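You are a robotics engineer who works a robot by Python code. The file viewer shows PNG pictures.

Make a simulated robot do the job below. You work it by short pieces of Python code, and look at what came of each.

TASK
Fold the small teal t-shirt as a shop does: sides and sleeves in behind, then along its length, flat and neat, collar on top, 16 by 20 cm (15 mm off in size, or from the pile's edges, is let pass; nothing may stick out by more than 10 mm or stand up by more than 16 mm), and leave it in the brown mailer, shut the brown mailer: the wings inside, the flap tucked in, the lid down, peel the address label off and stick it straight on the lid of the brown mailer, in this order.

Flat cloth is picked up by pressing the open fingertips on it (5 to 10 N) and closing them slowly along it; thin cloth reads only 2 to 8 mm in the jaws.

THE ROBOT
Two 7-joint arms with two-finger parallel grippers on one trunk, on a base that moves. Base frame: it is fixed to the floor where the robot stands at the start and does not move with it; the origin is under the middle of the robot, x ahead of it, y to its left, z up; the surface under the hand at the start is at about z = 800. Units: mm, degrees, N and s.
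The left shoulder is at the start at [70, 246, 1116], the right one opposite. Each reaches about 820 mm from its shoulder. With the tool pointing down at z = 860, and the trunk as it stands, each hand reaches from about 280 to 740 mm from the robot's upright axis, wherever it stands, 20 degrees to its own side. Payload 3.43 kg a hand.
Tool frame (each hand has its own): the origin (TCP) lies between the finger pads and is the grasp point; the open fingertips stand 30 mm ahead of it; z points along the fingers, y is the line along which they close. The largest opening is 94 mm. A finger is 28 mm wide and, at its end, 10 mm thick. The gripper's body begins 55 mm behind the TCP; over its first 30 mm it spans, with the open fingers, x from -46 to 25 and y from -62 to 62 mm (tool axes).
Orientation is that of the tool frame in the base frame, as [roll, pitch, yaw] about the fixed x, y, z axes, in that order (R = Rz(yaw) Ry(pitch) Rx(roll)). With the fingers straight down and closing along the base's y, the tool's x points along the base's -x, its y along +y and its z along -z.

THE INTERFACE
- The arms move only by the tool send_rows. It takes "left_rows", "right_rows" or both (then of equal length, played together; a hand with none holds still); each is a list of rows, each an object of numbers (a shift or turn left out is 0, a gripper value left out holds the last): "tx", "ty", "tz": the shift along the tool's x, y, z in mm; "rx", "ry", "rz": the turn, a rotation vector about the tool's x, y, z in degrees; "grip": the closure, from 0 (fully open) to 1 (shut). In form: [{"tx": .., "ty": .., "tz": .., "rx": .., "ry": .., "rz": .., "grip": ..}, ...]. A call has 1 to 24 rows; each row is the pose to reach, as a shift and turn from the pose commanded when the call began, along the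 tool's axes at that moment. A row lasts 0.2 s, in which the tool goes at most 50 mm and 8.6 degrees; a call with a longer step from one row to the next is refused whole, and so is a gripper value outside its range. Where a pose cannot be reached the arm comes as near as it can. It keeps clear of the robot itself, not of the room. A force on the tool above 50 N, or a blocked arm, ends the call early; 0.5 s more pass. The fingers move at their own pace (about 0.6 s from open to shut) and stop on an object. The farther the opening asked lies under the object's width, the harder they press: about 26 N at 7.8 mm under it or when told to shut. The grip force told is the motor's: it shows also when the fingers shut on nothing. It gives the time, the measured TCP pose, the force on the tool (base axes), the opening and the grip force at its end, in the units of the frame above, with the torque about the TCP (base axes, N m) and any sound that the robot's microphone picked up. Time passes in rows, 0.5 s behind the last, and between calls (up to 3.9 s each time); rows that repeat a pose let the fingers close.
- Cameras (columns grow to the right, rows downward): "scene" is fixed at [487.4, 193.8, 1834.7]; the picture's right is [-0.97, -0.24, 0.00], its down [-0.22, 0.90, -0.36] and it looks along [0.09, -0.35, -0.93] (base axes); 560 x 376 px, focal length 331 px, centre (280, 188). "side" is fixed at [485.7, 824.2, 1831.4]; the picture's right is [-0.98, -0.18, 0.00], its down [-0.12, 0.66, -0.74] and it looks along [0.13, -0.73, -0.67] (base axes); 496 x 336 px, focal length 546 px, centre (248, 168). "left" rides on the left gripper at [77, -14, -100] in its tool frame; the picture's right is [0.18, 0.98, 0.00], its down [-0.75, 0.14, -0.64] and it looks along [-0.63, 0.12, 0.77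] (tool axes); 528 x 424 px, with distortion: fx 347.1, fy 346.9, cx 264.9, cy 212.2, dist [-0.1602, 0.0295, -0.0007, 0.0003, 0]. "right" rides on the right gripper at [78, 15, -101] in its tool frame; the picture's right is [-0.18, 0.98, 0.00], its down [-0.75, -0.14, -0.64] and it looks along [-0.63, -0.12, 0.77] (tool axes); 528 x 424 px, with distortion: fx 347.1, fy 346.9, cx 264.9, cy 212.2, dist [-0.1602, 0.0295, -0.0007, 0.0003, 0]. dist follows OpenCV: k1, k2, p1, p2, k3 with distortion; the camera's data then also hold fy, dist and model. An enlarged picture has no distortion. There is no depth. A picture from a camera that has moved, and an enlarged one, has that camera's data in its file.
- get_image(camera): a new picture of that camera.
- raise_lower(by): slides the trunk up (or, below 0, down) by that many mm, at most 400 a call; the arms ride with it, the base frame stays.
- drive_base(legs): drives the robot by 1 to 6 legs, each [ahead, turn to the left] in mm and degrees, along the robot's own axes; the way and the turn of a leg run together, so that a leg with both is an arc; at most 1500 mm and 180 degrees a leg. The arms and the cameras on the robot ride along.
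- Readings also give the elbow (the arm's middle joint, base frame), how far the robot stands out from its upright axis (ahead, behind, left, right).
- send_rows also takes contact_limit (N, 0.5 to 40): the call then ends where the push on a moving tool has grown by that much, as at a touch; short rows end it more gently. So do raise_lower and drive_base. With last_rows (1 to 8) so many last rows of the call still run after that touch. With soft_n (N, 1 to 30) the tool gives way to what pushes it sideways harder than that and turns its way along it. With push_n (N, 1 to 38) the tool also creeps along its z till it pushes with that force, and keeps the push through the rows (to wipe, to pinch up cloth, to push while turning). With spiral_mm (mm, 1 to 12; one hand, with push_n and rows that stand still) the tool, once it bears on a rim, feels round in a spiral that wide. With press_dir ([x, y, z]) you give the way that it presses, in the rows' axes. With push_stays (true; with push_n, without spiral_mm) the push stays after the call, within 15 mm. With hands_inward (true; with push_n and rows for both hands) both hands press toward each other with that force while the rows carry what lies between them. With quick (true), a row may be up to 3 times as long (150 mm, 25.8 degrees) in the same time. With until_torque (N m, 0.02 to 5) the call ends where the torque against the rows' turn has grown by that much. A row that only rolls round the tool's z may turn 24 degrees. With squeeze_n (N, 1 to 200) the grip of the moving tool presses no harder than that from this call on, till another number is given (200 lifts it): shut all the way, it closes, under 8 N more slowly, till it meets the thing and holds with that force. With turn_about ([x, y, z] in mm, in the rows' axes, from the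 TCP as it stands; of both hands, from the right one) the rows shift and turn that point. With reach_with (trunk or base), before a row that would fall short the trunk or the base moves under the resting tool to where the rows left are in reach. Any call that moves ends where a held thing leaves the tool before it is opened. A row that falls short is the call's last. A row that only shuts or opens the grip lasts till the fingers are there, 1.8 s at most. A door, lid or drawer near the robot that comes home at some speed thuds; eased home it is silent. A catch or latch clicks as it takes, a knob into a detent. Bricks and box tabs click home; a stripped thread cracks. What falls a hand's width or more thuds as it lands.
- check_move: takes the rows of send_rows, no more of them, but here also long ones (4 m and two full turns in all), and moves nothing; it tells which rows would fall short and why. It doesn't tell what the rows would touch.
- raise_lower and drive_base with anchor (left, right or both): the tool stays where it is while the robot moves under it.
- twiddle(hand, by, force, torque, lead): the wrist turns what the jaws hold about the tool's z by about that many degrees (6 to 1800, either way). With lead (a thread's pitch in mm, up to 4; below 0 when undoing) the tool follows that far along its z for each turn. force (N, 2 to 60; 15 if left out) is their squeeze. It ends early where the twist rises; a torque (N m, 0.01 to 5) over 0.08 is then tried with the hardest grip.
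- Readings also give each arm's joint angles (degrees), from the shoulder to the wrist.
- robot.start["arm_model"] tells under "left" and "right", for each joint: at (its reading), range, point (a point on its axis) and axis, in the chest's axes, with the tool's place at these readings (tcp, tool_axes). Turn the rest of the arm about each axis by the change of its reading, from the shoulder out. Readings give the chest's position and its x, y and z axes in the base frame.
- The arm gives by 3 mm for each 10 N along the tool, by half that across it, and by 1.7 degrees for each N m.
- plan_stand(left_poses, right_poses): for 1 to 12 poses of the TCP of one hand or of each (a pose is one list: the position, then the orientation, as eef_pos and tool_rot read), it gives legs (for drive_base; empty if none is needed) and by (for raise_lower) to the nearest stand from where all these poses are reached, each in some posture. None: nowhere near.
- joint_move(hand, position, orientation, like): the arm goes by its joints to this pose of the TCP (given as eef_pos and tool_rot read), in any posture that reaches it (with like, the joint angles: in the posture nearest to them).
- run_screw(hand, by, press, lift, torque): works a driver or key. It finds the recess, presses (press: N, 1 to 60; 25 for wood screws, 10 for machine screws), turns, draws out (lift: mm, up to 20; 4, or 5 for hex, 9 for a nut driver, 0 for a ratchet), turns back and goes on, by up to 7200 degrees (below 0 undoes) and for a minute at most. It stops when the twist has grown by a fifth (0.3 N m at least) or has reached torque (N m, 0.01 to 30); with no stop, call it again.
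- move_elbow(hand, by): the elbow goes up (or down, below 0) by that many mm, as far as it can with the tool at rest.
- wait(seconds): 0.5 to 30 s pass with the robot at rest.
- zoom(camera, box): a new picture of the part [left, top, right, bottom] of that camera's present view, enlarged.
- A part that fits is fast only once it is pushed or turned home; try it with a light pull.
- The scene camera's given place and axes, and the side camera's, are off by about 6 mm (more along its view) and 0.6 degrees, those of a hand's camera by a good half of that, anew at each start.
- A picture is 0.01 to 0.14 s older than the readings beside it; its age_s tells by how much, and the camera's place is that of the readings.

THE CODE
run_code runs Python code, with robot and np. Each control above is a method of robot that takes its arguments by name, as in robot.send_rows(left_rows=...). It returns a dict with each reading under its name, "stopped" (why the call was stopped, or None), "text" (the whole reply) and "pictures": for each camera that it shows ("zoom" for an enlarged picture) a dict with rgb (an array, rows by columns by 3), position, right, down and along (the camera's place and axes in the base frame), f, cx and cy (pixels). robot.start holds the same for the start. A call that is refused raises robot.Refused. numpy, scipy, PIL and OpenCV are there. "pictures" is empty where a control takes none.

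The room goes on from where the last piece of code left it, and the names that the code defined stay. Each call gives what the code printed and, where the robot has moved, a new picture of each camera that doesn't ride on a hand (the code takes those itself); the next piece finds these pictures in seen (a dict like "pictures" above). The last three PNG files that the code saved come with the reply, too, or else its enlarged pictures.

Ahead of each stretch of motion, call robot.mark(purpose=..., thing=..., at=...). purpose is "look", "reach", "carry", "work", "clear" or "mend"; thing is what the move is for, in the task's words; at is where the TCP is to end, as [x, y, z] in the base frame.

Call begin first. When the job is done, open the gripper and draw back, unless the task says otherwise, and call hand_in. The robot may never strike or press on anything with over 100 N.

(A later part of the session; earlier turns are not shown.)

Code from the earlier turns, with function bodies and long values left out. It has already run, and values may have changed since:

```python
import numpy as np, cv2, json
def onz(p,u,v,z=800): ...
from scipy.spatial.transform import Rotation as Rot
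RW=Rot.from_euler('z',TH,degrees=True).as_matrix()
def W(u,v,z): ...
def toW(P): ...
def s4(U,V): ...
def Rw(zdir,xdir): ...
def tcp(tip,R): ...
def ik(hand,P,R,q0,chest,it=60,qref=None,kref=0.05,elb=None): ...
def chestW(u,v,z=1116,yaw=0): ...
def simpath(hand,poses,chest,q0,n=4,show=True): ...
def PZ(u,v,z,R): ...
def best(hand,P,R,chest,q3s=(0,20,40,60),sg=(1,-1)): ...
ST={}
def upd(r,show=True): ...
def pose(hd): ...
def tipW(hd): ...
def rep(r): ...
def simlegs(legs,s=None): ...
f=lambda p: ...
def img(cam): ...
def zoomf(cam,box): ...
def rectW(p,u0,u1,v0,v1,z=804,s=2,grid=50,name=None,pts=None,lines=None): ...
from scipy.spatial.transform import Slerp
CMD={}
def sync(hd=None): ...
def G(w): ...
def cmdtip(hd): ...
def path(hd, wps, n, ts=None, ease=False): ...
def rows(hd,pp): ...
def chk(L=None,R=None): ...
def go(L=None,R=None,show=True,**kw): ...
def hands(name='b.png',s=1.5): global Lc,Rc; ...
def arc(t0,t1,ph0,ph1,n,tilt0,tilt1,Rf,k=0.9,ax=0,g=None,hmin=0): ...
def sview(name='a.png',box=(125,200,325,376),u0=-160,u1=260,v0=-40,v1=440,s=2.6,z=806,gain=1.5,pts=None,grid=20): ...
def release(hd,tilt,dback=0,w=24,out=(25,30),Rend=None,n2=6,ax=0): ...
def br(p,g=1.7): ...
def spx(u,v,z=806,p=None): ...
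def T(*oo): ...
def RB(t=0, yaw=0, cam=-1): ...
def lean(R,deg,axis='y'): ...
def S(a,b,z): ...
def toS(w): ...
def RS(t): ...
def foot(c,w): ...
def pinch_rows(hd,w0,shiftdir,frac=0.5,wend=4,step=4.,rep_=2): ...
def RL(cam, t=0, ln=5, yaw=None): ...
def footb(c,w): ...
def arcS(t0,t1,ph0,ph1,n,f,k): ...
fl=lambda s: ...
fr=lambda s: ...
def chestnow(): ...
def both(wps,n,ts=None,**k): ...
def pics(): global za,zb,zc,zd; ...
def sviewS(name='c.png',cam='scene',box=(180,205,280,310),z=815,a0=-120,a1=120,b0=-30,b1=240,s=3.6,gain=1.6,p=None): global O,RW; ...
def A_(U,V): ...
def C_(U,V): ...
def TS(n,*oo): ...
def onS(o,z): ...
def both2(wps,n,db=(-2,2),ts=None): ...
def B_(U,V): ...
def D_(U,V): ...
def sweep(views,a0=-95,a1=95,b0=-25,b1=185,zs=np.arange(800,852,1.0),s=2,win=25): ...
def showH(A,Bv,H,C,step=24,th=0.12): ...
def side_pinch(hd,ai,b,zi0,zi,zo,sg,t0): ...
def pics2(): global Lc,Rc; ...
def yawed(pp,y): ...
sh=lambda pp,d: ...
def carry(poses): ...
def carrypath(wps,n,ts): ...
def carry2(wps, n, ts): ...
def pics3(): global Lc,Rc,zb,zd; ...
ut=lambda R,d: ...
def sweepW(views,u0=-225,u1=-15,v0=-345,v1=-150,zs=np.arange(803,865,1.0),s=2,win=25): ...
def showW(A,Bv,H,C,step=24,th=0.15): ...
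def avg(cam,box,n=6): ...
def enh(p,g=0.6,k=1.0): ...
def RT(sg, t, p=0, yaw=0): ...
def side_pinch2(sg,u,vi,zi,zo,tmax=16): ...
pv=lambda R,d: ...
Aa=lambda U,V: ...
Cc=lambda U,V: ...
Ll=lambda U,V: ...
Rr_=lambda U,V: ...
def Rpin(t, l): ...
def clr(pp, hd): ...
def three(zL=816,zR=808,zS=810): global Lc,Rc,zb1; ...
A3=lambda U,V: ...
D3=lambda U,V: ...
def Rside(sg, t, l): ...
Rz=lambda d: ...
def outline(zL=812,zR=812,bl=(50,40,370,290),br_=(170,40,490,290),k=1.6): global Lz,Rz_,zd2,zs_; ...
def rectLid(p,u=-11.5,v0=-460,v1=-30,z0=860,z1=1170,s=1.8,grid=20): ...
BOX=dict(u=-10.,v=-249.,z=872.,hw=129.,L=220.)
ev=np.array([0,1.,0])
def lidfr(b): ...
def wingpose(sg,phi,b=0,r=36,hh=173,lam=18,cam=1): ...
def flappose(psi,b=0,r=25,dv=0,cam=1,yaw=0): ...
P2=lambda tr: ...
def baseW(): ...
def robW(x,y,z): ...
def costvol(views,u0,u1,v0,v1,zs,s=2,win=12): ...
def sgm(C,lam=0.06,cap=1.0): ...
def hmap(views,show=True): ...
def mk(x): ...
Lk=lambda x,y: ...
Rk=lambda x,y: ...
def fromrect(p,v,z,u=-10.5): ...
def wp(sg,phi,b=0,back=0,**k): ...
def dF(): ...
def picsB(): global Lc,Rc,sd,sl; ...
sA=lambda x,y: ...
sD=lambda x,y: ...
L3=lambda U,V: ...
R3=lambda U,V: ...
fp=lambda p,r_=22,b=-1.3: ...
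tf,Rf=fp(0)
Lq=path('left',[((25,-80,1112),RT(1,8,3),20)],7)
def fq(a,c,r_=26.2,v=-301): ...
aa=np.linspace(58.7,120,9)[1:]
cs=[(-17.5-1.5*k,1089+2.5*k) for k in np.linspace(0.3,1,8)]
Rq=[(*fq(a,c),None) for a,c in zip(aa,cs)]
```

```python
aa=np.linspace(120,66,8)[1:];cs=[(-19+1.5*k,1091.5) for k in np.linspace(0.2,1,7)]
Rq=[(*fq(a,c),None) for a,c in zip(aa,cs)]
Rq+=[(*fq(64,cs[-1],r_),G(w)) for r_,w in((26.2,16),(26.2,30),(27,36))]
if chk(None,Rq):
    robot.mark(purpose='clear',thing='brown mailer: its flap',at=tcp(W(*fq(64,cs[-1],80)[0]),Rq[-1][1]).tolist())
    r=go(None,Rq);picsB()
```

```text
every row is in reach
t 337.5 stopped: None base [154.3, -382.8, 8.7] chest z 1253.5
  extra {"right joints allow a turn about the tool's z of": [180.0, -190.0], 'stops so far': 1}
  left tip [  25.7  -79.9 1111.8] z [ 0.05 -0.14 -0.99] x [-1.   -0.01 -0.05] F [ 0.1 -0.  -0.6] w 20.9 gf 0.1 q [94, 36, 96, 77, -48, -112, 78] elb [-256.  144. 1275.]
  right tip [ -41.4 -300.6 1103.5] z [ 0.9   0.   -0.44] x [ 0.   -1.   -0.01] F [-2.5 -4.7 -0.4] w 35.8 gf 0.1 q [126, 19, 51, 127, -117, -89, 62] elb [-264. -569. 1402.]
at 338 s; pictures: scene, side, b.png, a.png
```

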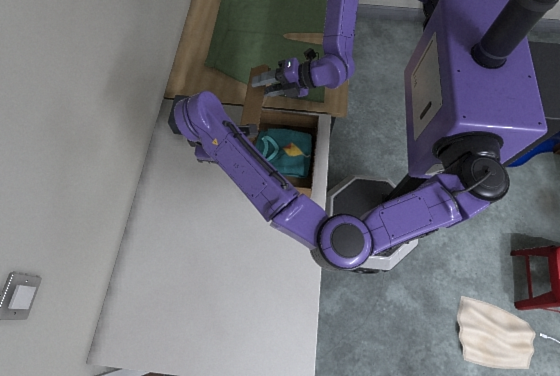

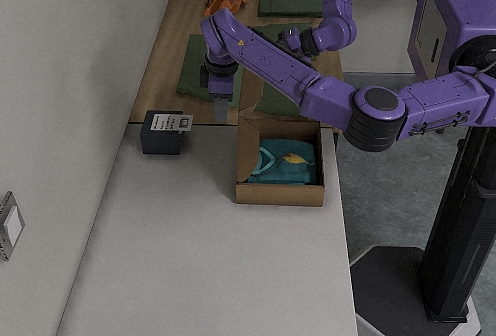

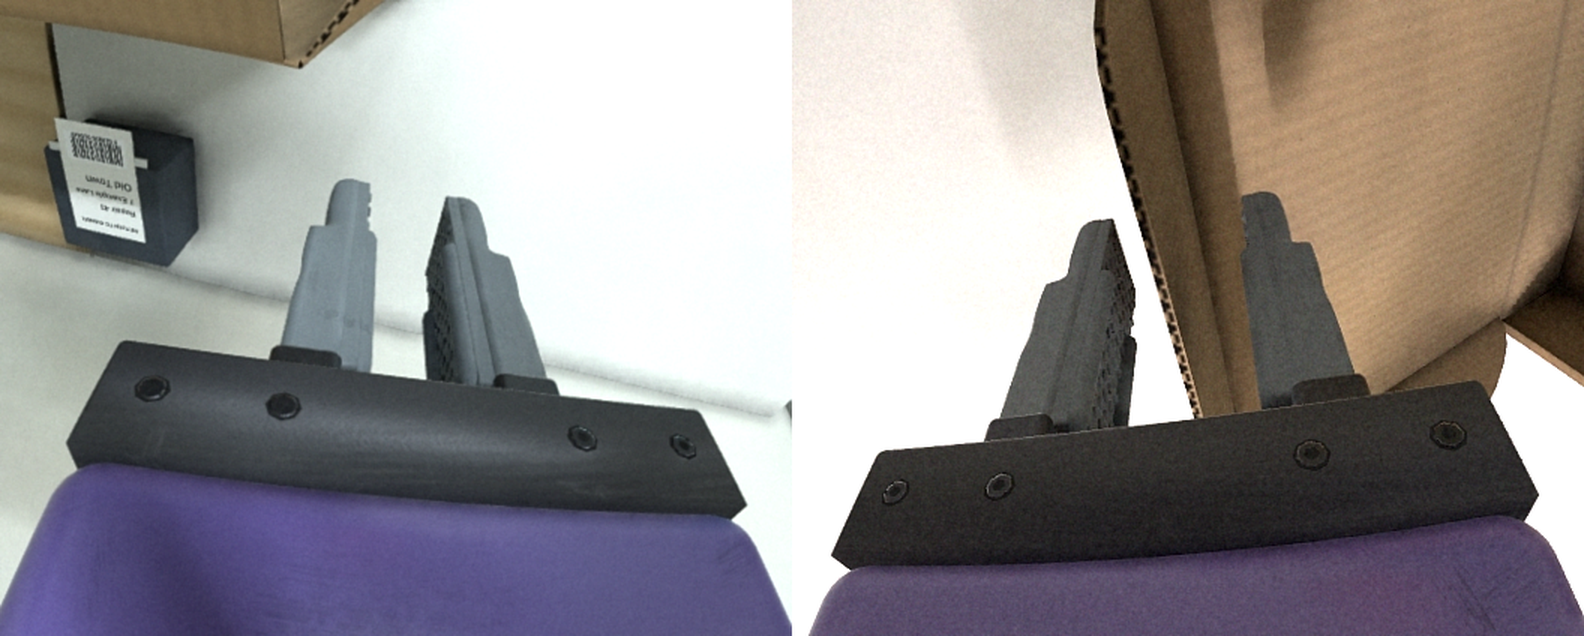

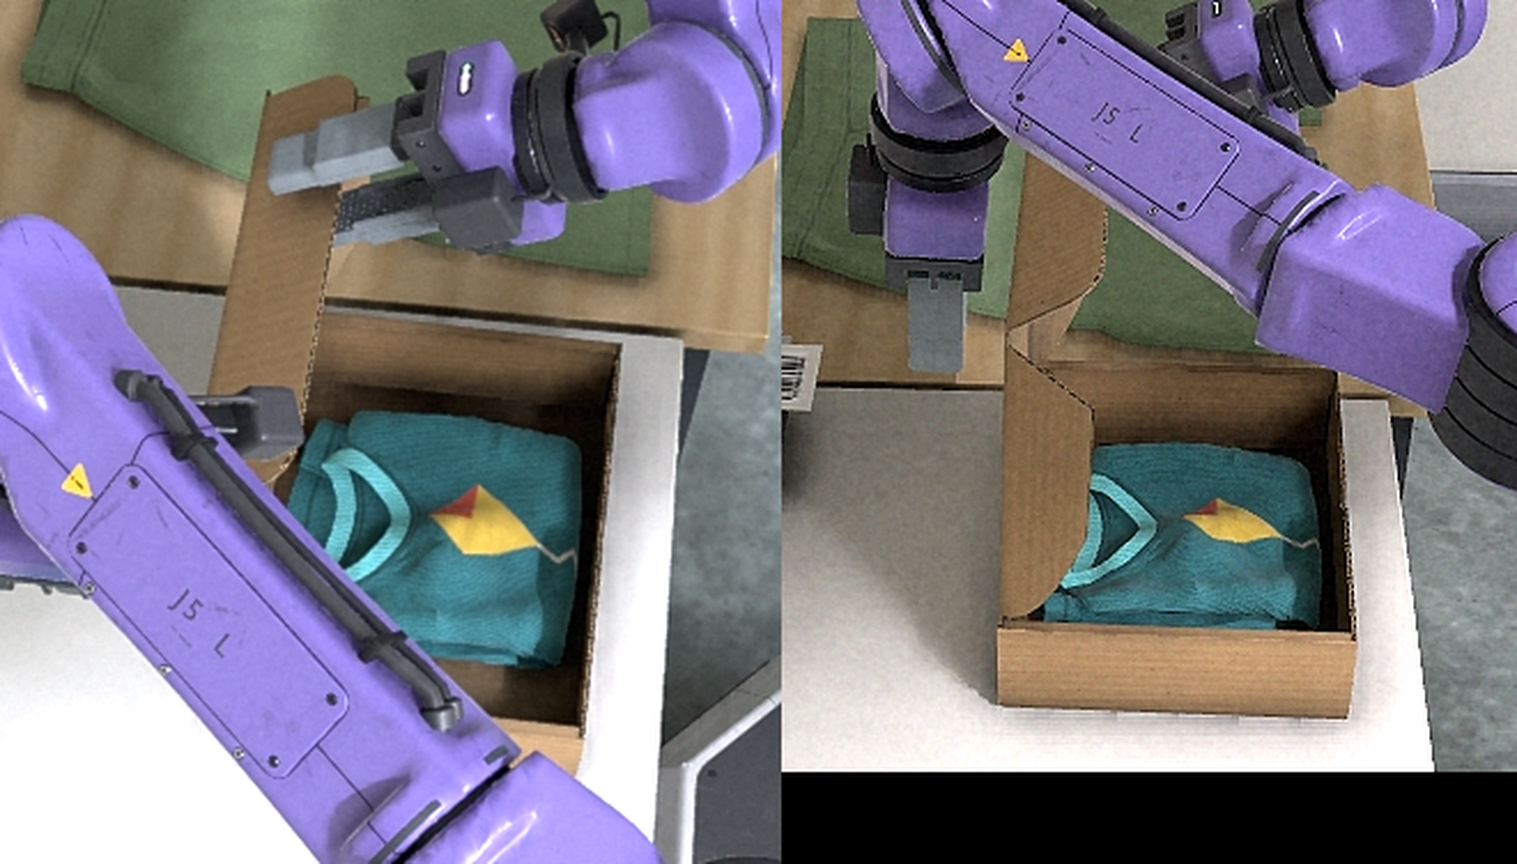

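```python
P=[toW(onz(*q,871.5)).round(1) for q in (sD(998,628),sD(1355,640),sA(585,738),sA(620,345),sA(322,311),sD(1338,372))]
print(P)
print('left wing corner',toW(onz(*sD(1093,409),1057.5)).round(1),toW(onz(*sD(1090,530),960)).round(1))
print('right wing corner',toW(onz(*sA(369,97),1058)).round(1))
print('left crease top');T(L3(300,67),sD(1008,347))
print('right flap root',toW(onz(*sA(267,92),1088)).round(1),'flap tip',[toW(onz(*sA(x,y),1118)).round(1) for x,y in((353,90),(305,400))],[toW(onz(*R3(x,y),1118)).round(1) for x,y in((1105,70),(1195,415))])
```

```text
[array([  -2.6, -110.8,  871.5]), array([-225. , -108. ,  871.5]), array([-226.8, -108.8,  871.5]), array([-229.7, -387.6,  871.5]), array([ -31.7, -392.3,  871.5]), array([-231.2, -384.4,  871.5])]
left wing corner [ -59.9  -96.5 1057.5] [ -59.2 -104.5  960. ]
right wing corner [ -65.1 -409.2 1058. ]
left crease top
[  -8.5 -121.4 1082.5] [2.7, 2.7]
right flap root [ -13.3 -380.2 1088. ] flap tip [array([ -63.8, -360.3, 1118. ]), array([ -63.6, -171.1, 1118. ])] [array([ -61.6, -358.9, 1118. ]), array([ -54.5, -246.3, 1118. ])]
at 338 s; pictures: none, as the robot has not moved
```

```python
BX=dict(u=-6.,v=-250.5,yaw=-0.9,z=870.,hw=128.)
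def B2W(p): return Rz(BX['yaw'])@np.array([p[0],p[1],0.])+[BX['u'],BX['v'],p[2]]
def wingpt(sg,phi,b,r_=38,hh=175,off=1.5):
    p=np.radians(phi);b=np.radians(b);el=np.array([-np.sin(b),0,np.cos(b)]);n=np.array([-np.cos(b),0,-np.sin(b)])
    w=sg*np.cos(p)*ev+np.sin(p)*n;o=sg*np.sin(p)*ev-np.cos(p)*n
    return B2W(np.array([0,sg*BX['hw'],BX['z']])+hh*el+r_*w+off*o)
def pushL(phi,b,off=1.5,**k):
    R=Rz(min(phi,92)-90+BX['yaw'])@RT(1,35,0);Rr=RW.T@R
    return wingpt(1,phi,b,off=off,**k)+9.3*Rr[:,1],R
def pushR(phi,b,off=1.5,**k):
    c=np.cos(np.radians(20));z=[c*np.cos(np.radians(45)),c*np.sin(np.radians(45)),-np.sin(np.radians(20))]
    R=Rw(z,[0.707,-0.707,0]);Rr=RW.T@R
    return wingpt(-1,phi,b,off=off,**k)+13*Rr[:,0]+0.7*Rr[:,2],R
print(pushL(64,1,off=8)[0],pushR(57,1,off=8)[0],(RW.T@pushL(90,0)[1]).round(2).T)
tr=cmdtip('right');zr_=(RW.T@CMD['right'][1])[:,2]
tL,RL_=pushL(64,1,off=7);tR,RR_=pushR(57,1,off=7)
Lp=path('left',[((5,-62,1085),Rz(-10)@RT(1,20,2),8),(tL+[5,14,8],RL_,0),(tL,RL_,0)],18,ts=[8,15,18])
Rp=path('right',[(tr-zr_*48,None,36),((-112,-375,1118),Rz(15)@fq(66,(0,0))[1],15),(tR+[-12,-28,14],RR_,0),(tR,RR_,0)],18,ts=[4,9,15,18])
print([p[0].round().tolist() for p in Rp])
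if chk(Lp,Rp):
    robot.mark(purpose='reach',thing='brown mailer: its wings',at=tcp(W(*tL),RL_).tolist())
    r=go(Lp,Rp);picsB()
    F0={hd:(np.array(ST[hd+'_ft_force']),np.array(ST[hd+'_wrist_torque'])) for hd in('left','right')}
```

```text
[ -33.86071984  -91.34717708 1039.10421832] [ -29.34207331 -414.13368737 1044.2537755 ] [[-1.    0.02  0.  ]
 [ 0.01  0.82 -0.57]
 [-0.01 -0.57 -0.82]]
[[-55.0, -301.0, 1111.0], [-66.0, -301.0, 1118.0], [-77.0, -301.0, 1123.0], [-85.0, -301.0, 1124.0], [-92.0, -307.0, 1124.0], [-100.0, -321.0, 1123.0], [-106.0, -340.0, 1122.0], [-110.0, -359.0, 1120.0], [-112.0, -375.0, 1118.0], [-108.0, -389.0, 1113.0], [-96.0, -403.0, 1103.0], [-81.0, -418.0, 1091.0], [-65.0, -430.0, 1078.0], [-51.0, -438.0, 1067.0], [-42.0, -441.0, 1058.0], [-37.0, -438.0, 1053.0], [-32.0, -428.0, 1048.0], [-30.0, -413.0, 1044.0]]
right hand would fall short: row 7, 8, 9, 10, 11, 12, 13, 14, 15 (row 7: joint 4 at its end (1 is at the shoulder); short by 15.0 mm and 2.0 degrees; another posture of the arm reaches the last pose; with reach_with the robot looks for a place from which the rows are in reach)
at 338 s; pictures: scene, side
```

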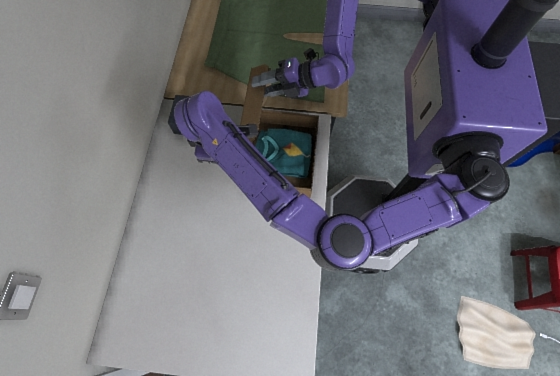

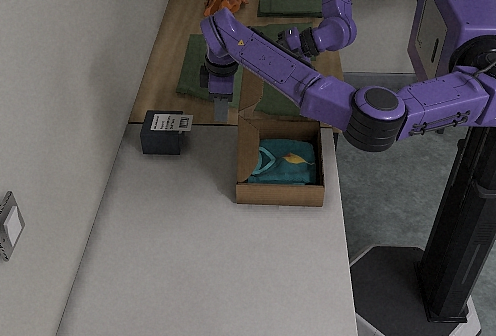

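```python
def pushR(phi,b,off=1.5,**k):
    R=Rz(-(min(phi,92)-90)*0.6+BX['yaw'])@Rside(-1,0,40);Rr=RW.T@R
    return wingpt(-1,phi,b,off=off,**k)+13.3*Rr[:,0],R
tR,RR_=pushR(57,1,off=7);print(tR,(RW.T@RR_).round(2).T)
Rp=path('right',[(tr-zr_*46,None,36),((-96,-345,1135),Rpin(40,10),18),((-75,-425,1115),Rz(12)@Rpin(14,28),0),(tR+[2,-20,14],RR_,0),(tR,RR_,0)],18,ts=[3.5,7.5,12,16,18])
print([p[0].round().tolist() for p in Rp])
if chk(Lp,Rp):
    robot.mark(purpose='reach',thing='brown mailer: its wings',at=tcp(W(*tL),RL_).tolist())
    r=go(Lp,Rp);picsB()
    F0={hd:(np.array(ST[hd+'_ft_force']),np.array(ST[hd+'_wrist_torque'])) for hd in('left','right')}
```

```text
[ -36.23070388 -414.19839036 1035.93460913] [[ 0.25 -0.72 -0.64]
 [-0.95 -0.32  0.  ]
 [-0.21  0.61 -0.77]]
[[-57.0, -301.0, 1110.0], [-70.0, -301.0, 1116.0], [-80.0, -301.0, 1121.0], [-86.0, -302.0, 1125.0], [-90.0, -310.0, 1129.0], [-94.0, -323.0, 1133.0], [-96.0, -338.0, 1135.0], [-96.0, -353.0, 1135.0], [-93.0, -373.0, 1132.0], [-88.0, -396.0, 1128.0], [-82.0, -415.0, 1122.0], [-75.0, -425.0, 1115.0], [-65.0, -429.0, 1103.0], [-51.0, -432.0, 1084.0], [-39.0, -434.0, 1064.0], [-34.0, -434.0, 1050.0], [-34.0, -428.0, 1042.0], [-36.0, -414.0, 1036.0]]
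every row is in reach
t 342.6 stopped: None base [154.4, -382.8, 8.7] chest z 1253.3
  extra {"left joints allow a turn about the tool's z of": [230.0, -190.0], "right joints allow a turn about the tool's z of": [280.0, -120.0], 'stops so far': 1}
  left tip [ -34.5  -91.2 1039.7] z [-0.26 -0.51 -0.82] x [-0.89  0.45  0.  ] F [-0.3 -0.4 -1.9] w 0.0 gf 20.0 q [77, 42, 105, 76, -31, -109, 41] elb [-278.  172. 1207.]
  right tip [ -36.7 -413.8 1036. ] z [-0.21  0.61 -0.76] x [ 0.25 -0.72 -0.64] F [-0.5 -2.   1.1] w 0.0 gf 17.9 q [102, 46, 64, 80, -12, -85, -67] elb [-286. -685. 1287.]
at 343 s; pictures: scene, side, b.png, a.png
```

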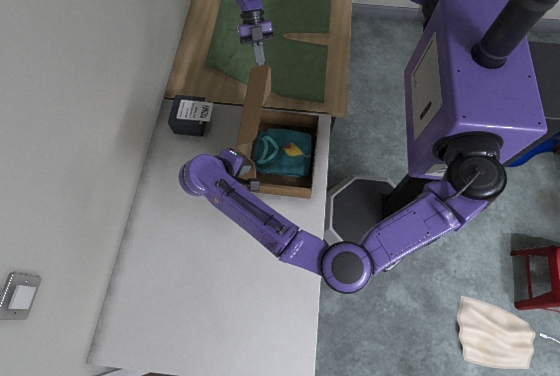

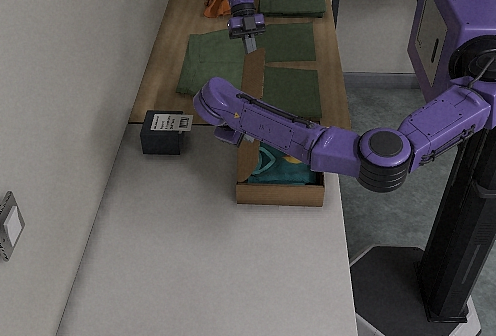

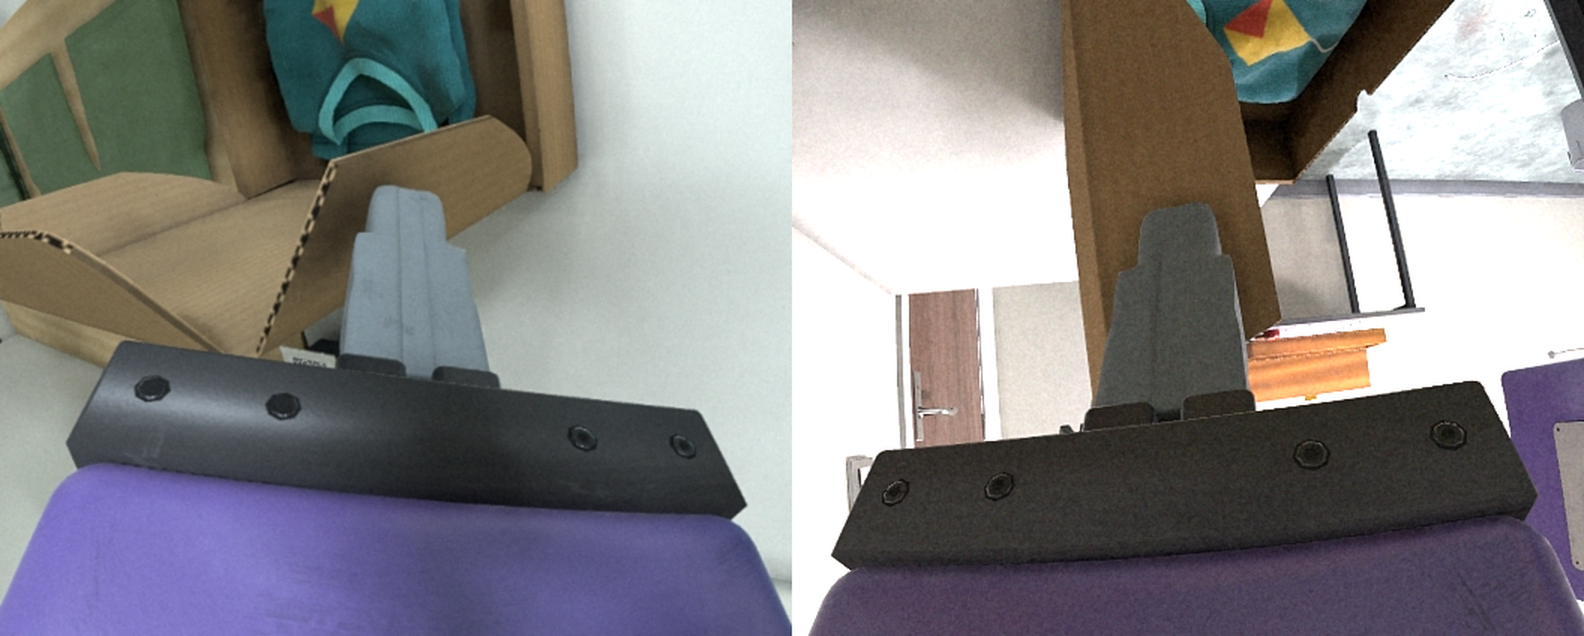

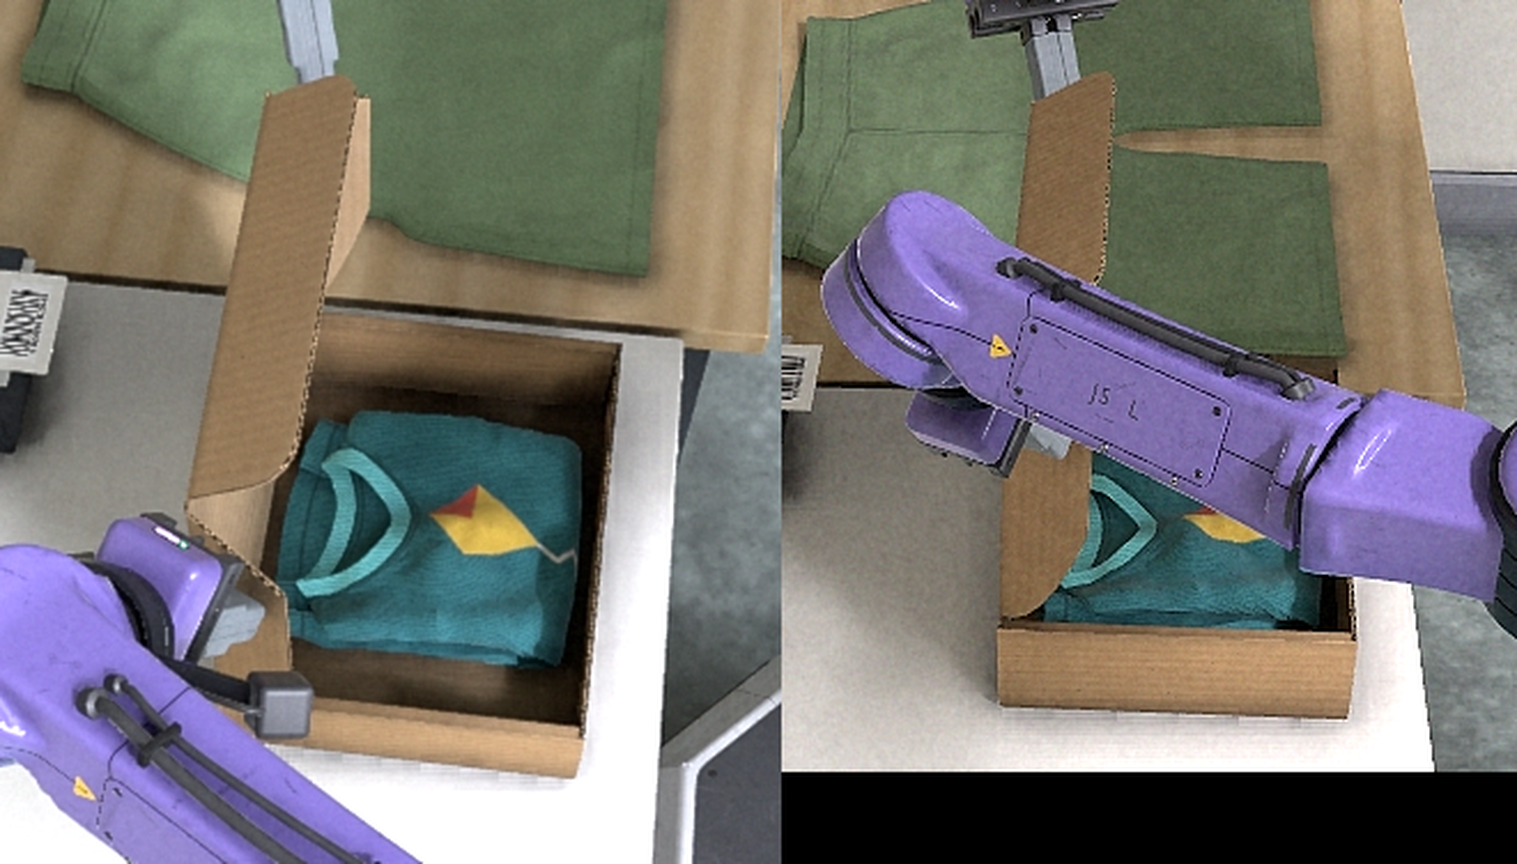

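```python
seq=[(66,59,1,3),(72,67,1,1.5),(80,77,1,1.5),(88,87,1,1.5),(95,95,1.5,1.5),(97,97,4,1.5),(97,97,8,1.5),(97,97,13,1.5),(97,97,18,1.5)]
Lp=[(*pushL(a,b,off=o),None) for a,c,b,o in seq];Rp=[(*pushR(c,b,off=o),None) for a,c,b,o in seq]
if chk(Lp,Rp):
    robot.mark(purpose='work',thing='brown mailer: wings in, lid down',at=tcp(W(*pushL(97,62)[0]),pushL(97,62)[1]).tolist())
    r=go(Lp,Rp);dF();picsB()
```

```text
every row is in reach
t 345.0 stopped: None base [154.4, -382.8, 8.7] chest z 1254.2
  extra {"left joints allow a turn about the tool's z of": [250.0, -110.0], "right joints allow a turn about the tool's z of": [290.0, -140.0], 'stops so far': 1}
  left tip [ -93.9 -115.6 1020.3] z [ 0.01 -0.57 -0.82] x [-1.   -0.02  0.  ] F [ 1.4  0.3 -1. ] w 0.0 gf 20.2 q [70, 60, 104, 109, -54, -76, 64] elb [-346.  235. 1204.]
  right tip [ -98.2 -383.9 1016.7] z [ 0.02  0.64 -0.77] x [-0.03 -0.77 -0.64] F [-1.4 -3.   2.6] w 0.0 gf 18.0 q [110, 60, 56, 110, -36, -52, -48] elb [-341. -735. 1295.]
left dF [1.6 0.7 0.9] dT [ 0.05  0.1  -0.03]
right dF [-0.9 -1.   1.5] dT [-0.03 -0.03  0.03]
at 345 s; pictures: scene, side, b.png, a.png
```

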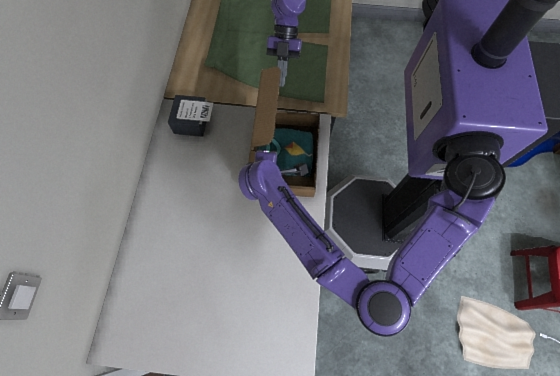

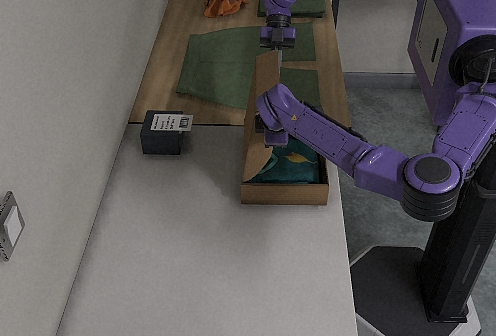

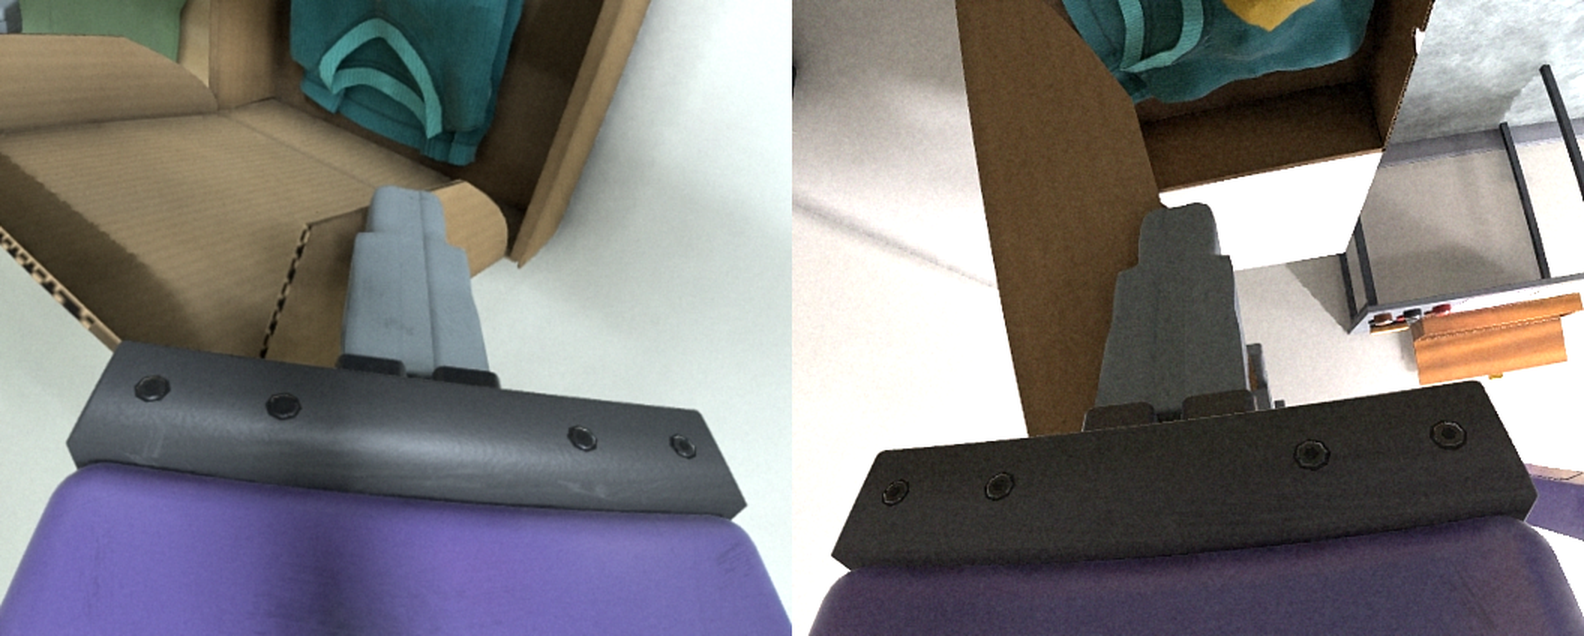

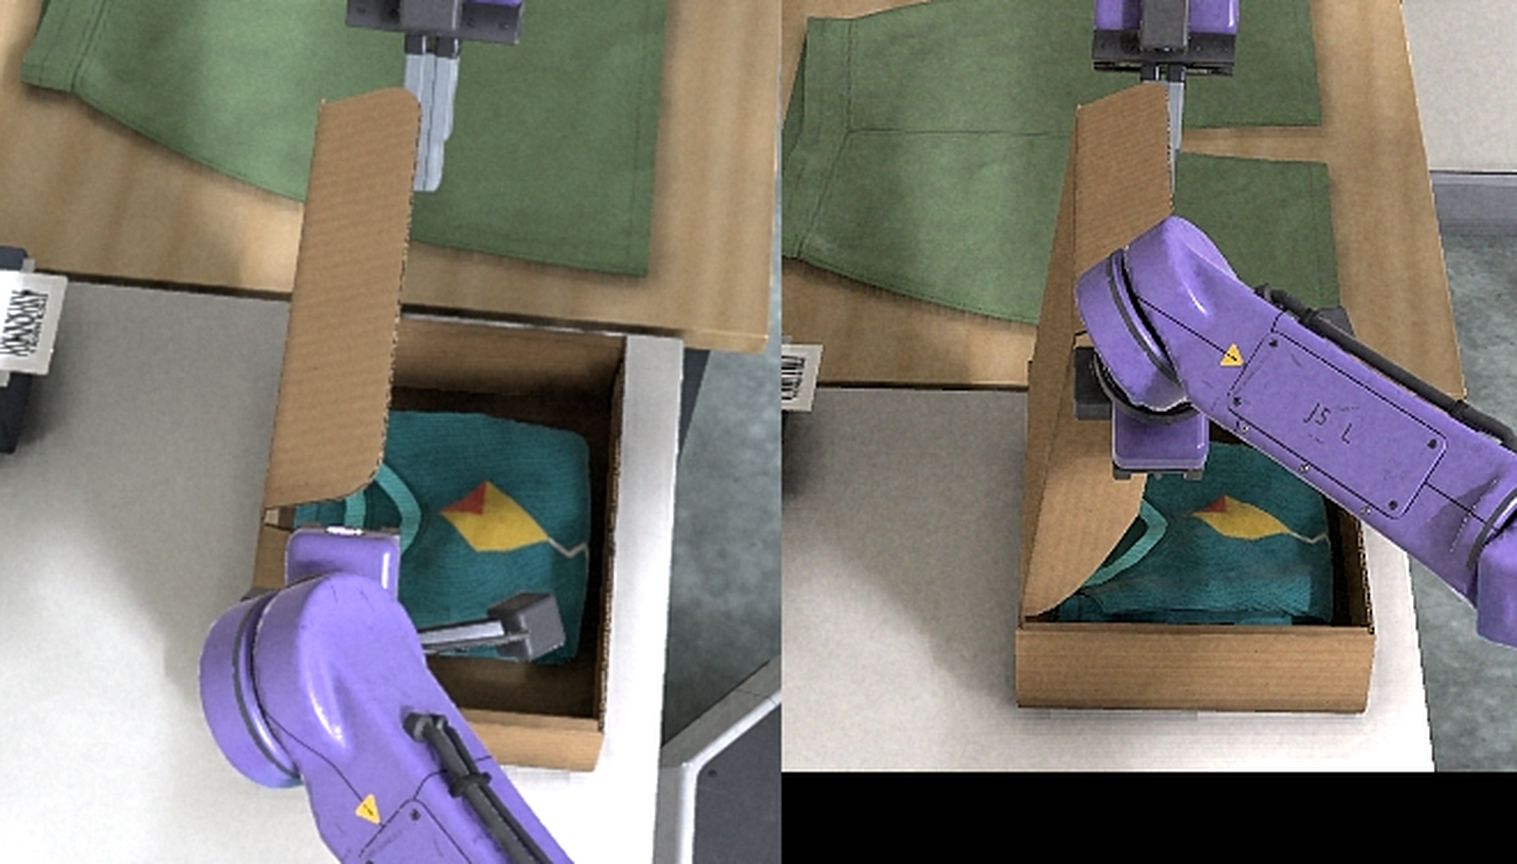

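```python
P=[toW(onz(*q,871.5)).round(1) for q in (sD(1017,629),sD(1374,636),sA(603,733),sA(629,339))];print(P)
print('flap root right');T(sA(321,100),sD(1078,106));print('left root',toW(onz(*sA(266,508),1086)).round(1))
BX.update(u=-16.,v=-250.5,yaw=0.)
def pinchL(phi,b,back=0,r_=27,hh=150,lam=50):
    p=np.radians(phi);bb=np.radians(b);el=np.array([-np.sin(bb),0,np.cos(bb)]);n=np.array([-np.cos(bb),0,-np.sin(bb)])
    w=np.cos(p)*ev+np.sin(p)*n;l=np.radians(lam);z=Rz(BX['yaw'])@(-np.cos(l)*el-np.sin(l)*w)
    return B2W(np.array([0,BX['hw'],BX['z']])+hh*el+r_*w)-back*z,Rw(z,Rz(BX['yaw'])@w)
t1,R1_=pushL(66,6,r_=50,off=6);t2,R2_=pinchL(66,3,back=80);t3,R3_=pinchL(66,3,back=62)
print(t1,t2,t3)
Lp=path('left',[(t1+[0,0,-12],Rz(-10)@RT(1,33,3),0),(t2+[0,22,-8],Slerp([0,1],Rot.from_matrix([R1_,R2_]))(0.6).as_matrix(),12),(t2,R2_,32),(t3,R3_,34)],15,ts=[4,9,13,15])
tR,RR_=pushR(97,3.5)
Rp=path('right',[(tR,RR_,0),(tR,RR_,0)],15,ts=[6,15])
print([p[0].round().tolist() for p in Lp])
if chk(Lp,Rp):
    robot.mark(purpose='mend',thing='brown mailer: grip the left wing',at=tcp(W(*t3),R3_).tolist())
    r=go(Lp,Rp);picsB()
```

```text
[array([ -14.5, -110.3,  871.5]), array([-237.1, -112. ,  871.5]), array([-237.3, -113.2,  871.5]), array([-235.3, -392.9,  871.5])]
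flap root right
[ -43.3 -379.4 1086.2] [0.4, 0.4]
left root [ -48.2 -127.7 1086. ]
[ -74.19391197  -89.72240165 1034.18758903] [-107.08217739  -86.59184302 1066.92601619] [ -93.89720886  -92.20025323 1056.03095585]
[[-85.0, -109.0, 1020.0], [-79.0, -102.0, 1020.0], [-75.0, -96.0, 1021.0], [-74.0, -90.0, 1022.0], [-78.0, -83.0, 1026.0], [-86.0, -77.0, 1035.0], [-96.0, -71.0, 1044.0], [-104.0, -66.0, 1053.0], [-107.0, -65.0, 1059.0], [-107.0, -67.0, 1062.0], [-107.0, -74.0, 1064.0], [-107.0, -81.0, 1066.0], [-107.0, -87.0, 1067.0], [-103.0, -90.0, 1063.0], [-94.0, -92.0, 1056.0]]
left hand would fall short: row 13, 14 (row 13: joint 4 at its end (1 is at the shoulder); short by 5.0 mm and 4.0 degrees; another posture of the arm reaches the last pose; with reach_with the robot looks for a place from which the rows are in reach)
at 345 s; pictures: scene, side
```

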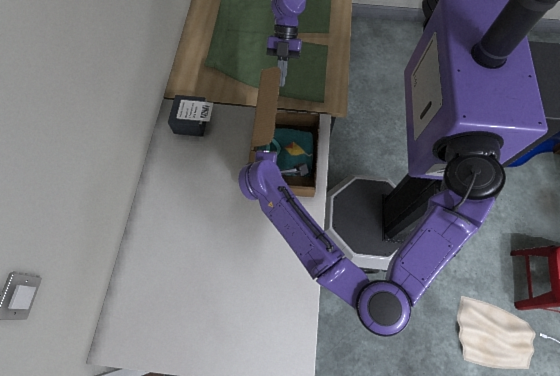

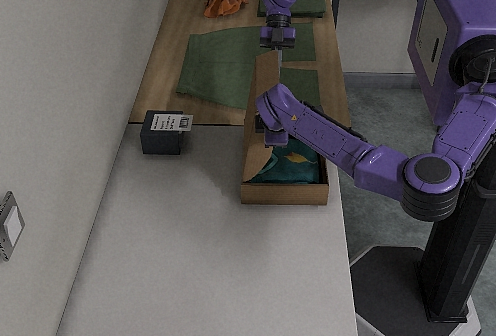

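```python
def pinchL(phi,b,back=0,r_=27,hh=142,lam=48,yw=0):
    p=np.radians(phi);bb=np.radians(b);el=np.array([-np.sin(bb),0,np.cos(bb)]);n=np.array([-np.cos(bb),0,-np.sin(bb)])
    w=np.cos(p)*ev+np.sin(p)*n;l=np.radians(lam);z=Rz(BX['yaw'])@(-np.cos(l)*el-np.sin(l)*w)
    return B2W(np.array([0,BX['hw'],BX['z']])+hh*el+r_*w)-back*z,Rz(yw)@Rw(z,Rz(BX['yaw'])@w)
t2,R2_=pinchL(66,3,back=72,yw=-16);t3,R3_=pinchL(66,3,back=60,yw=-14)
Lp=path('left',[(t1+[0,0,-12],Rz(-12)@RT(1,33,3),0),(t2+[2,22,-8],Slerp([0,1],Rot.from_matrix([R1_,R2_]))(0.6).as_matrix(),12),(t2,R2_,32),(t3,R3_,34)],15,ts=[4,9,13,15])
print([p[0].round().tolist() for p in Lp])
if chk(Lp,Rp):
    robot.mark(purpose='mend',thing='brown mailer: grip the left wing',at=tcp(W(*t3),R3_).tolist())
    r=go(Lp,Rp);picsB()
```

```text
[[-86.0, -109.0, 1020.0], [-80.0, -102.0, 1020.0], [-76.0, -95.0, 1021.0], [-74.0, -90.0, 1022.0], [-76.0, -84.0, 1025.0], [-82.0, -78.0, 1031.0], [-89.0, -73.0, 1037.0], [-94.0, -69.0, 1044.0], [-97.0, -68.0, 1048.0], [-98.0, -71.0, 1051.0], [-99.0, -77.0, 1053.0], [-99.0, -85.0, 1055.0], [-99.0, -90.0, 1056.0], [-97.0, -92.0, 1054.0], [-91.0, -93.0, 1048.0]]
every row is in reach
t 348.6 stopped: None base [154.3, -382.8, 8.7] chest z 1253.5
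  extra {"left joints allow a turn about the tool's z of": [220.0, -130.0], "right joints allow a turn about the tool's z of": [280.0, -140.0], 'stops so far': 1}
  left tip [ -91.4  -92.5 1049.5] z [ 0.62 -0.46 -0.63] x [-0.49  0.4  -0.78] F [ 2.4 -1.6 -0.5] w 34.7 gf 0.1 q [59, 79, 108, 137, -116, -46, 44] elb [-431.  276. 1218.]
  right tip [ -64.9 -385.  1033.6] z [ 0.01  0.64 -0.77] x [-0.01 -0.77 -0.64] F [-1.  -2.5  0.5] w 0.0 gf 17.6 q [109, 56, 58, 102, -30, -57, -50] elb [-324. -720. 1299.]
at 349 s; pictures: scene, side, b.png, a.png
```

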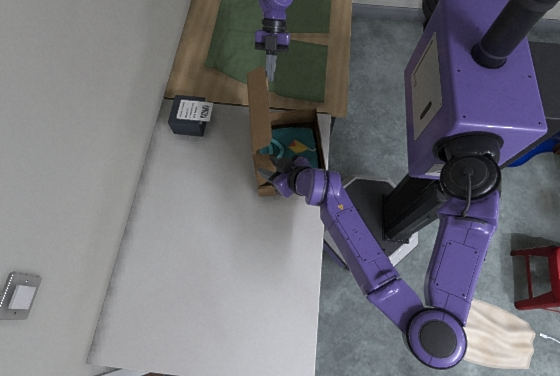

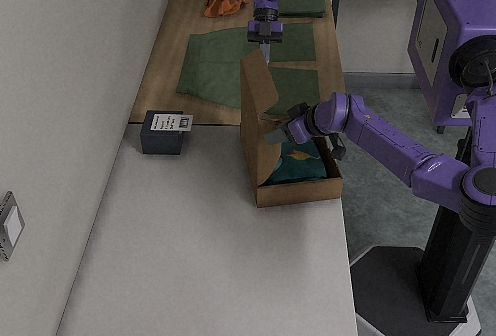

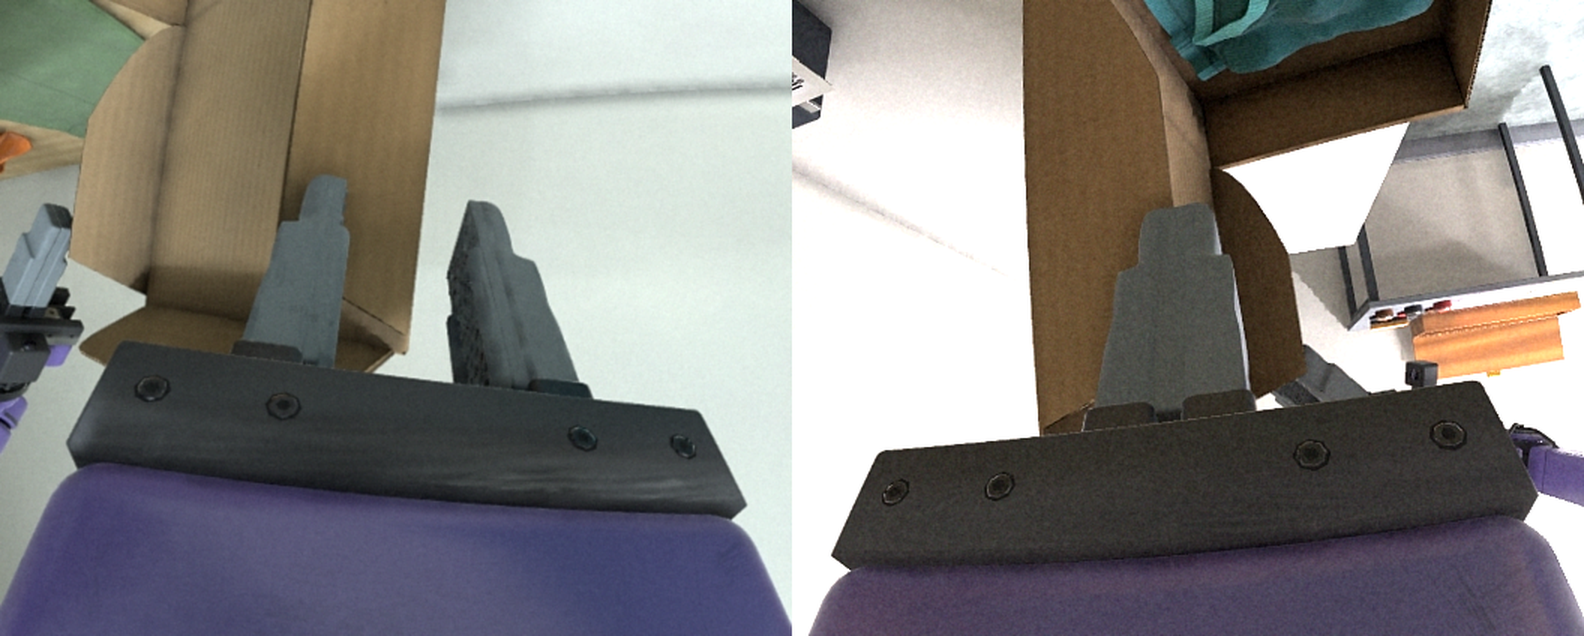

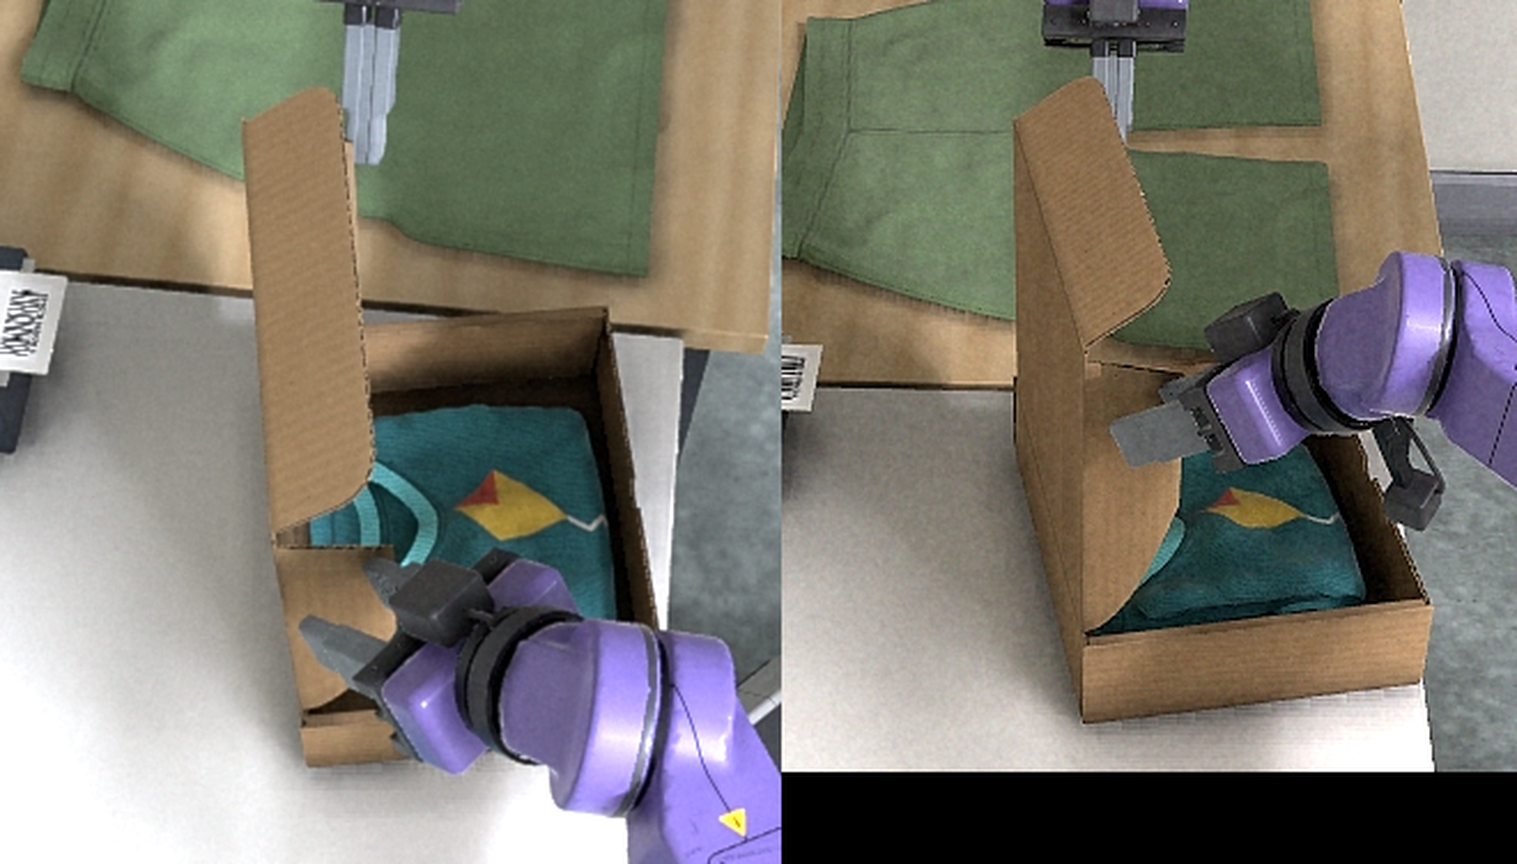

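```python
print(BX)
picsB()
```

```text
{'u': -16.0, 'v': -250.5, 'yaw': 0.0, 'z': 870.0, 'hw': 128.0}
at 349 s; pictures: b.png, a.png
```

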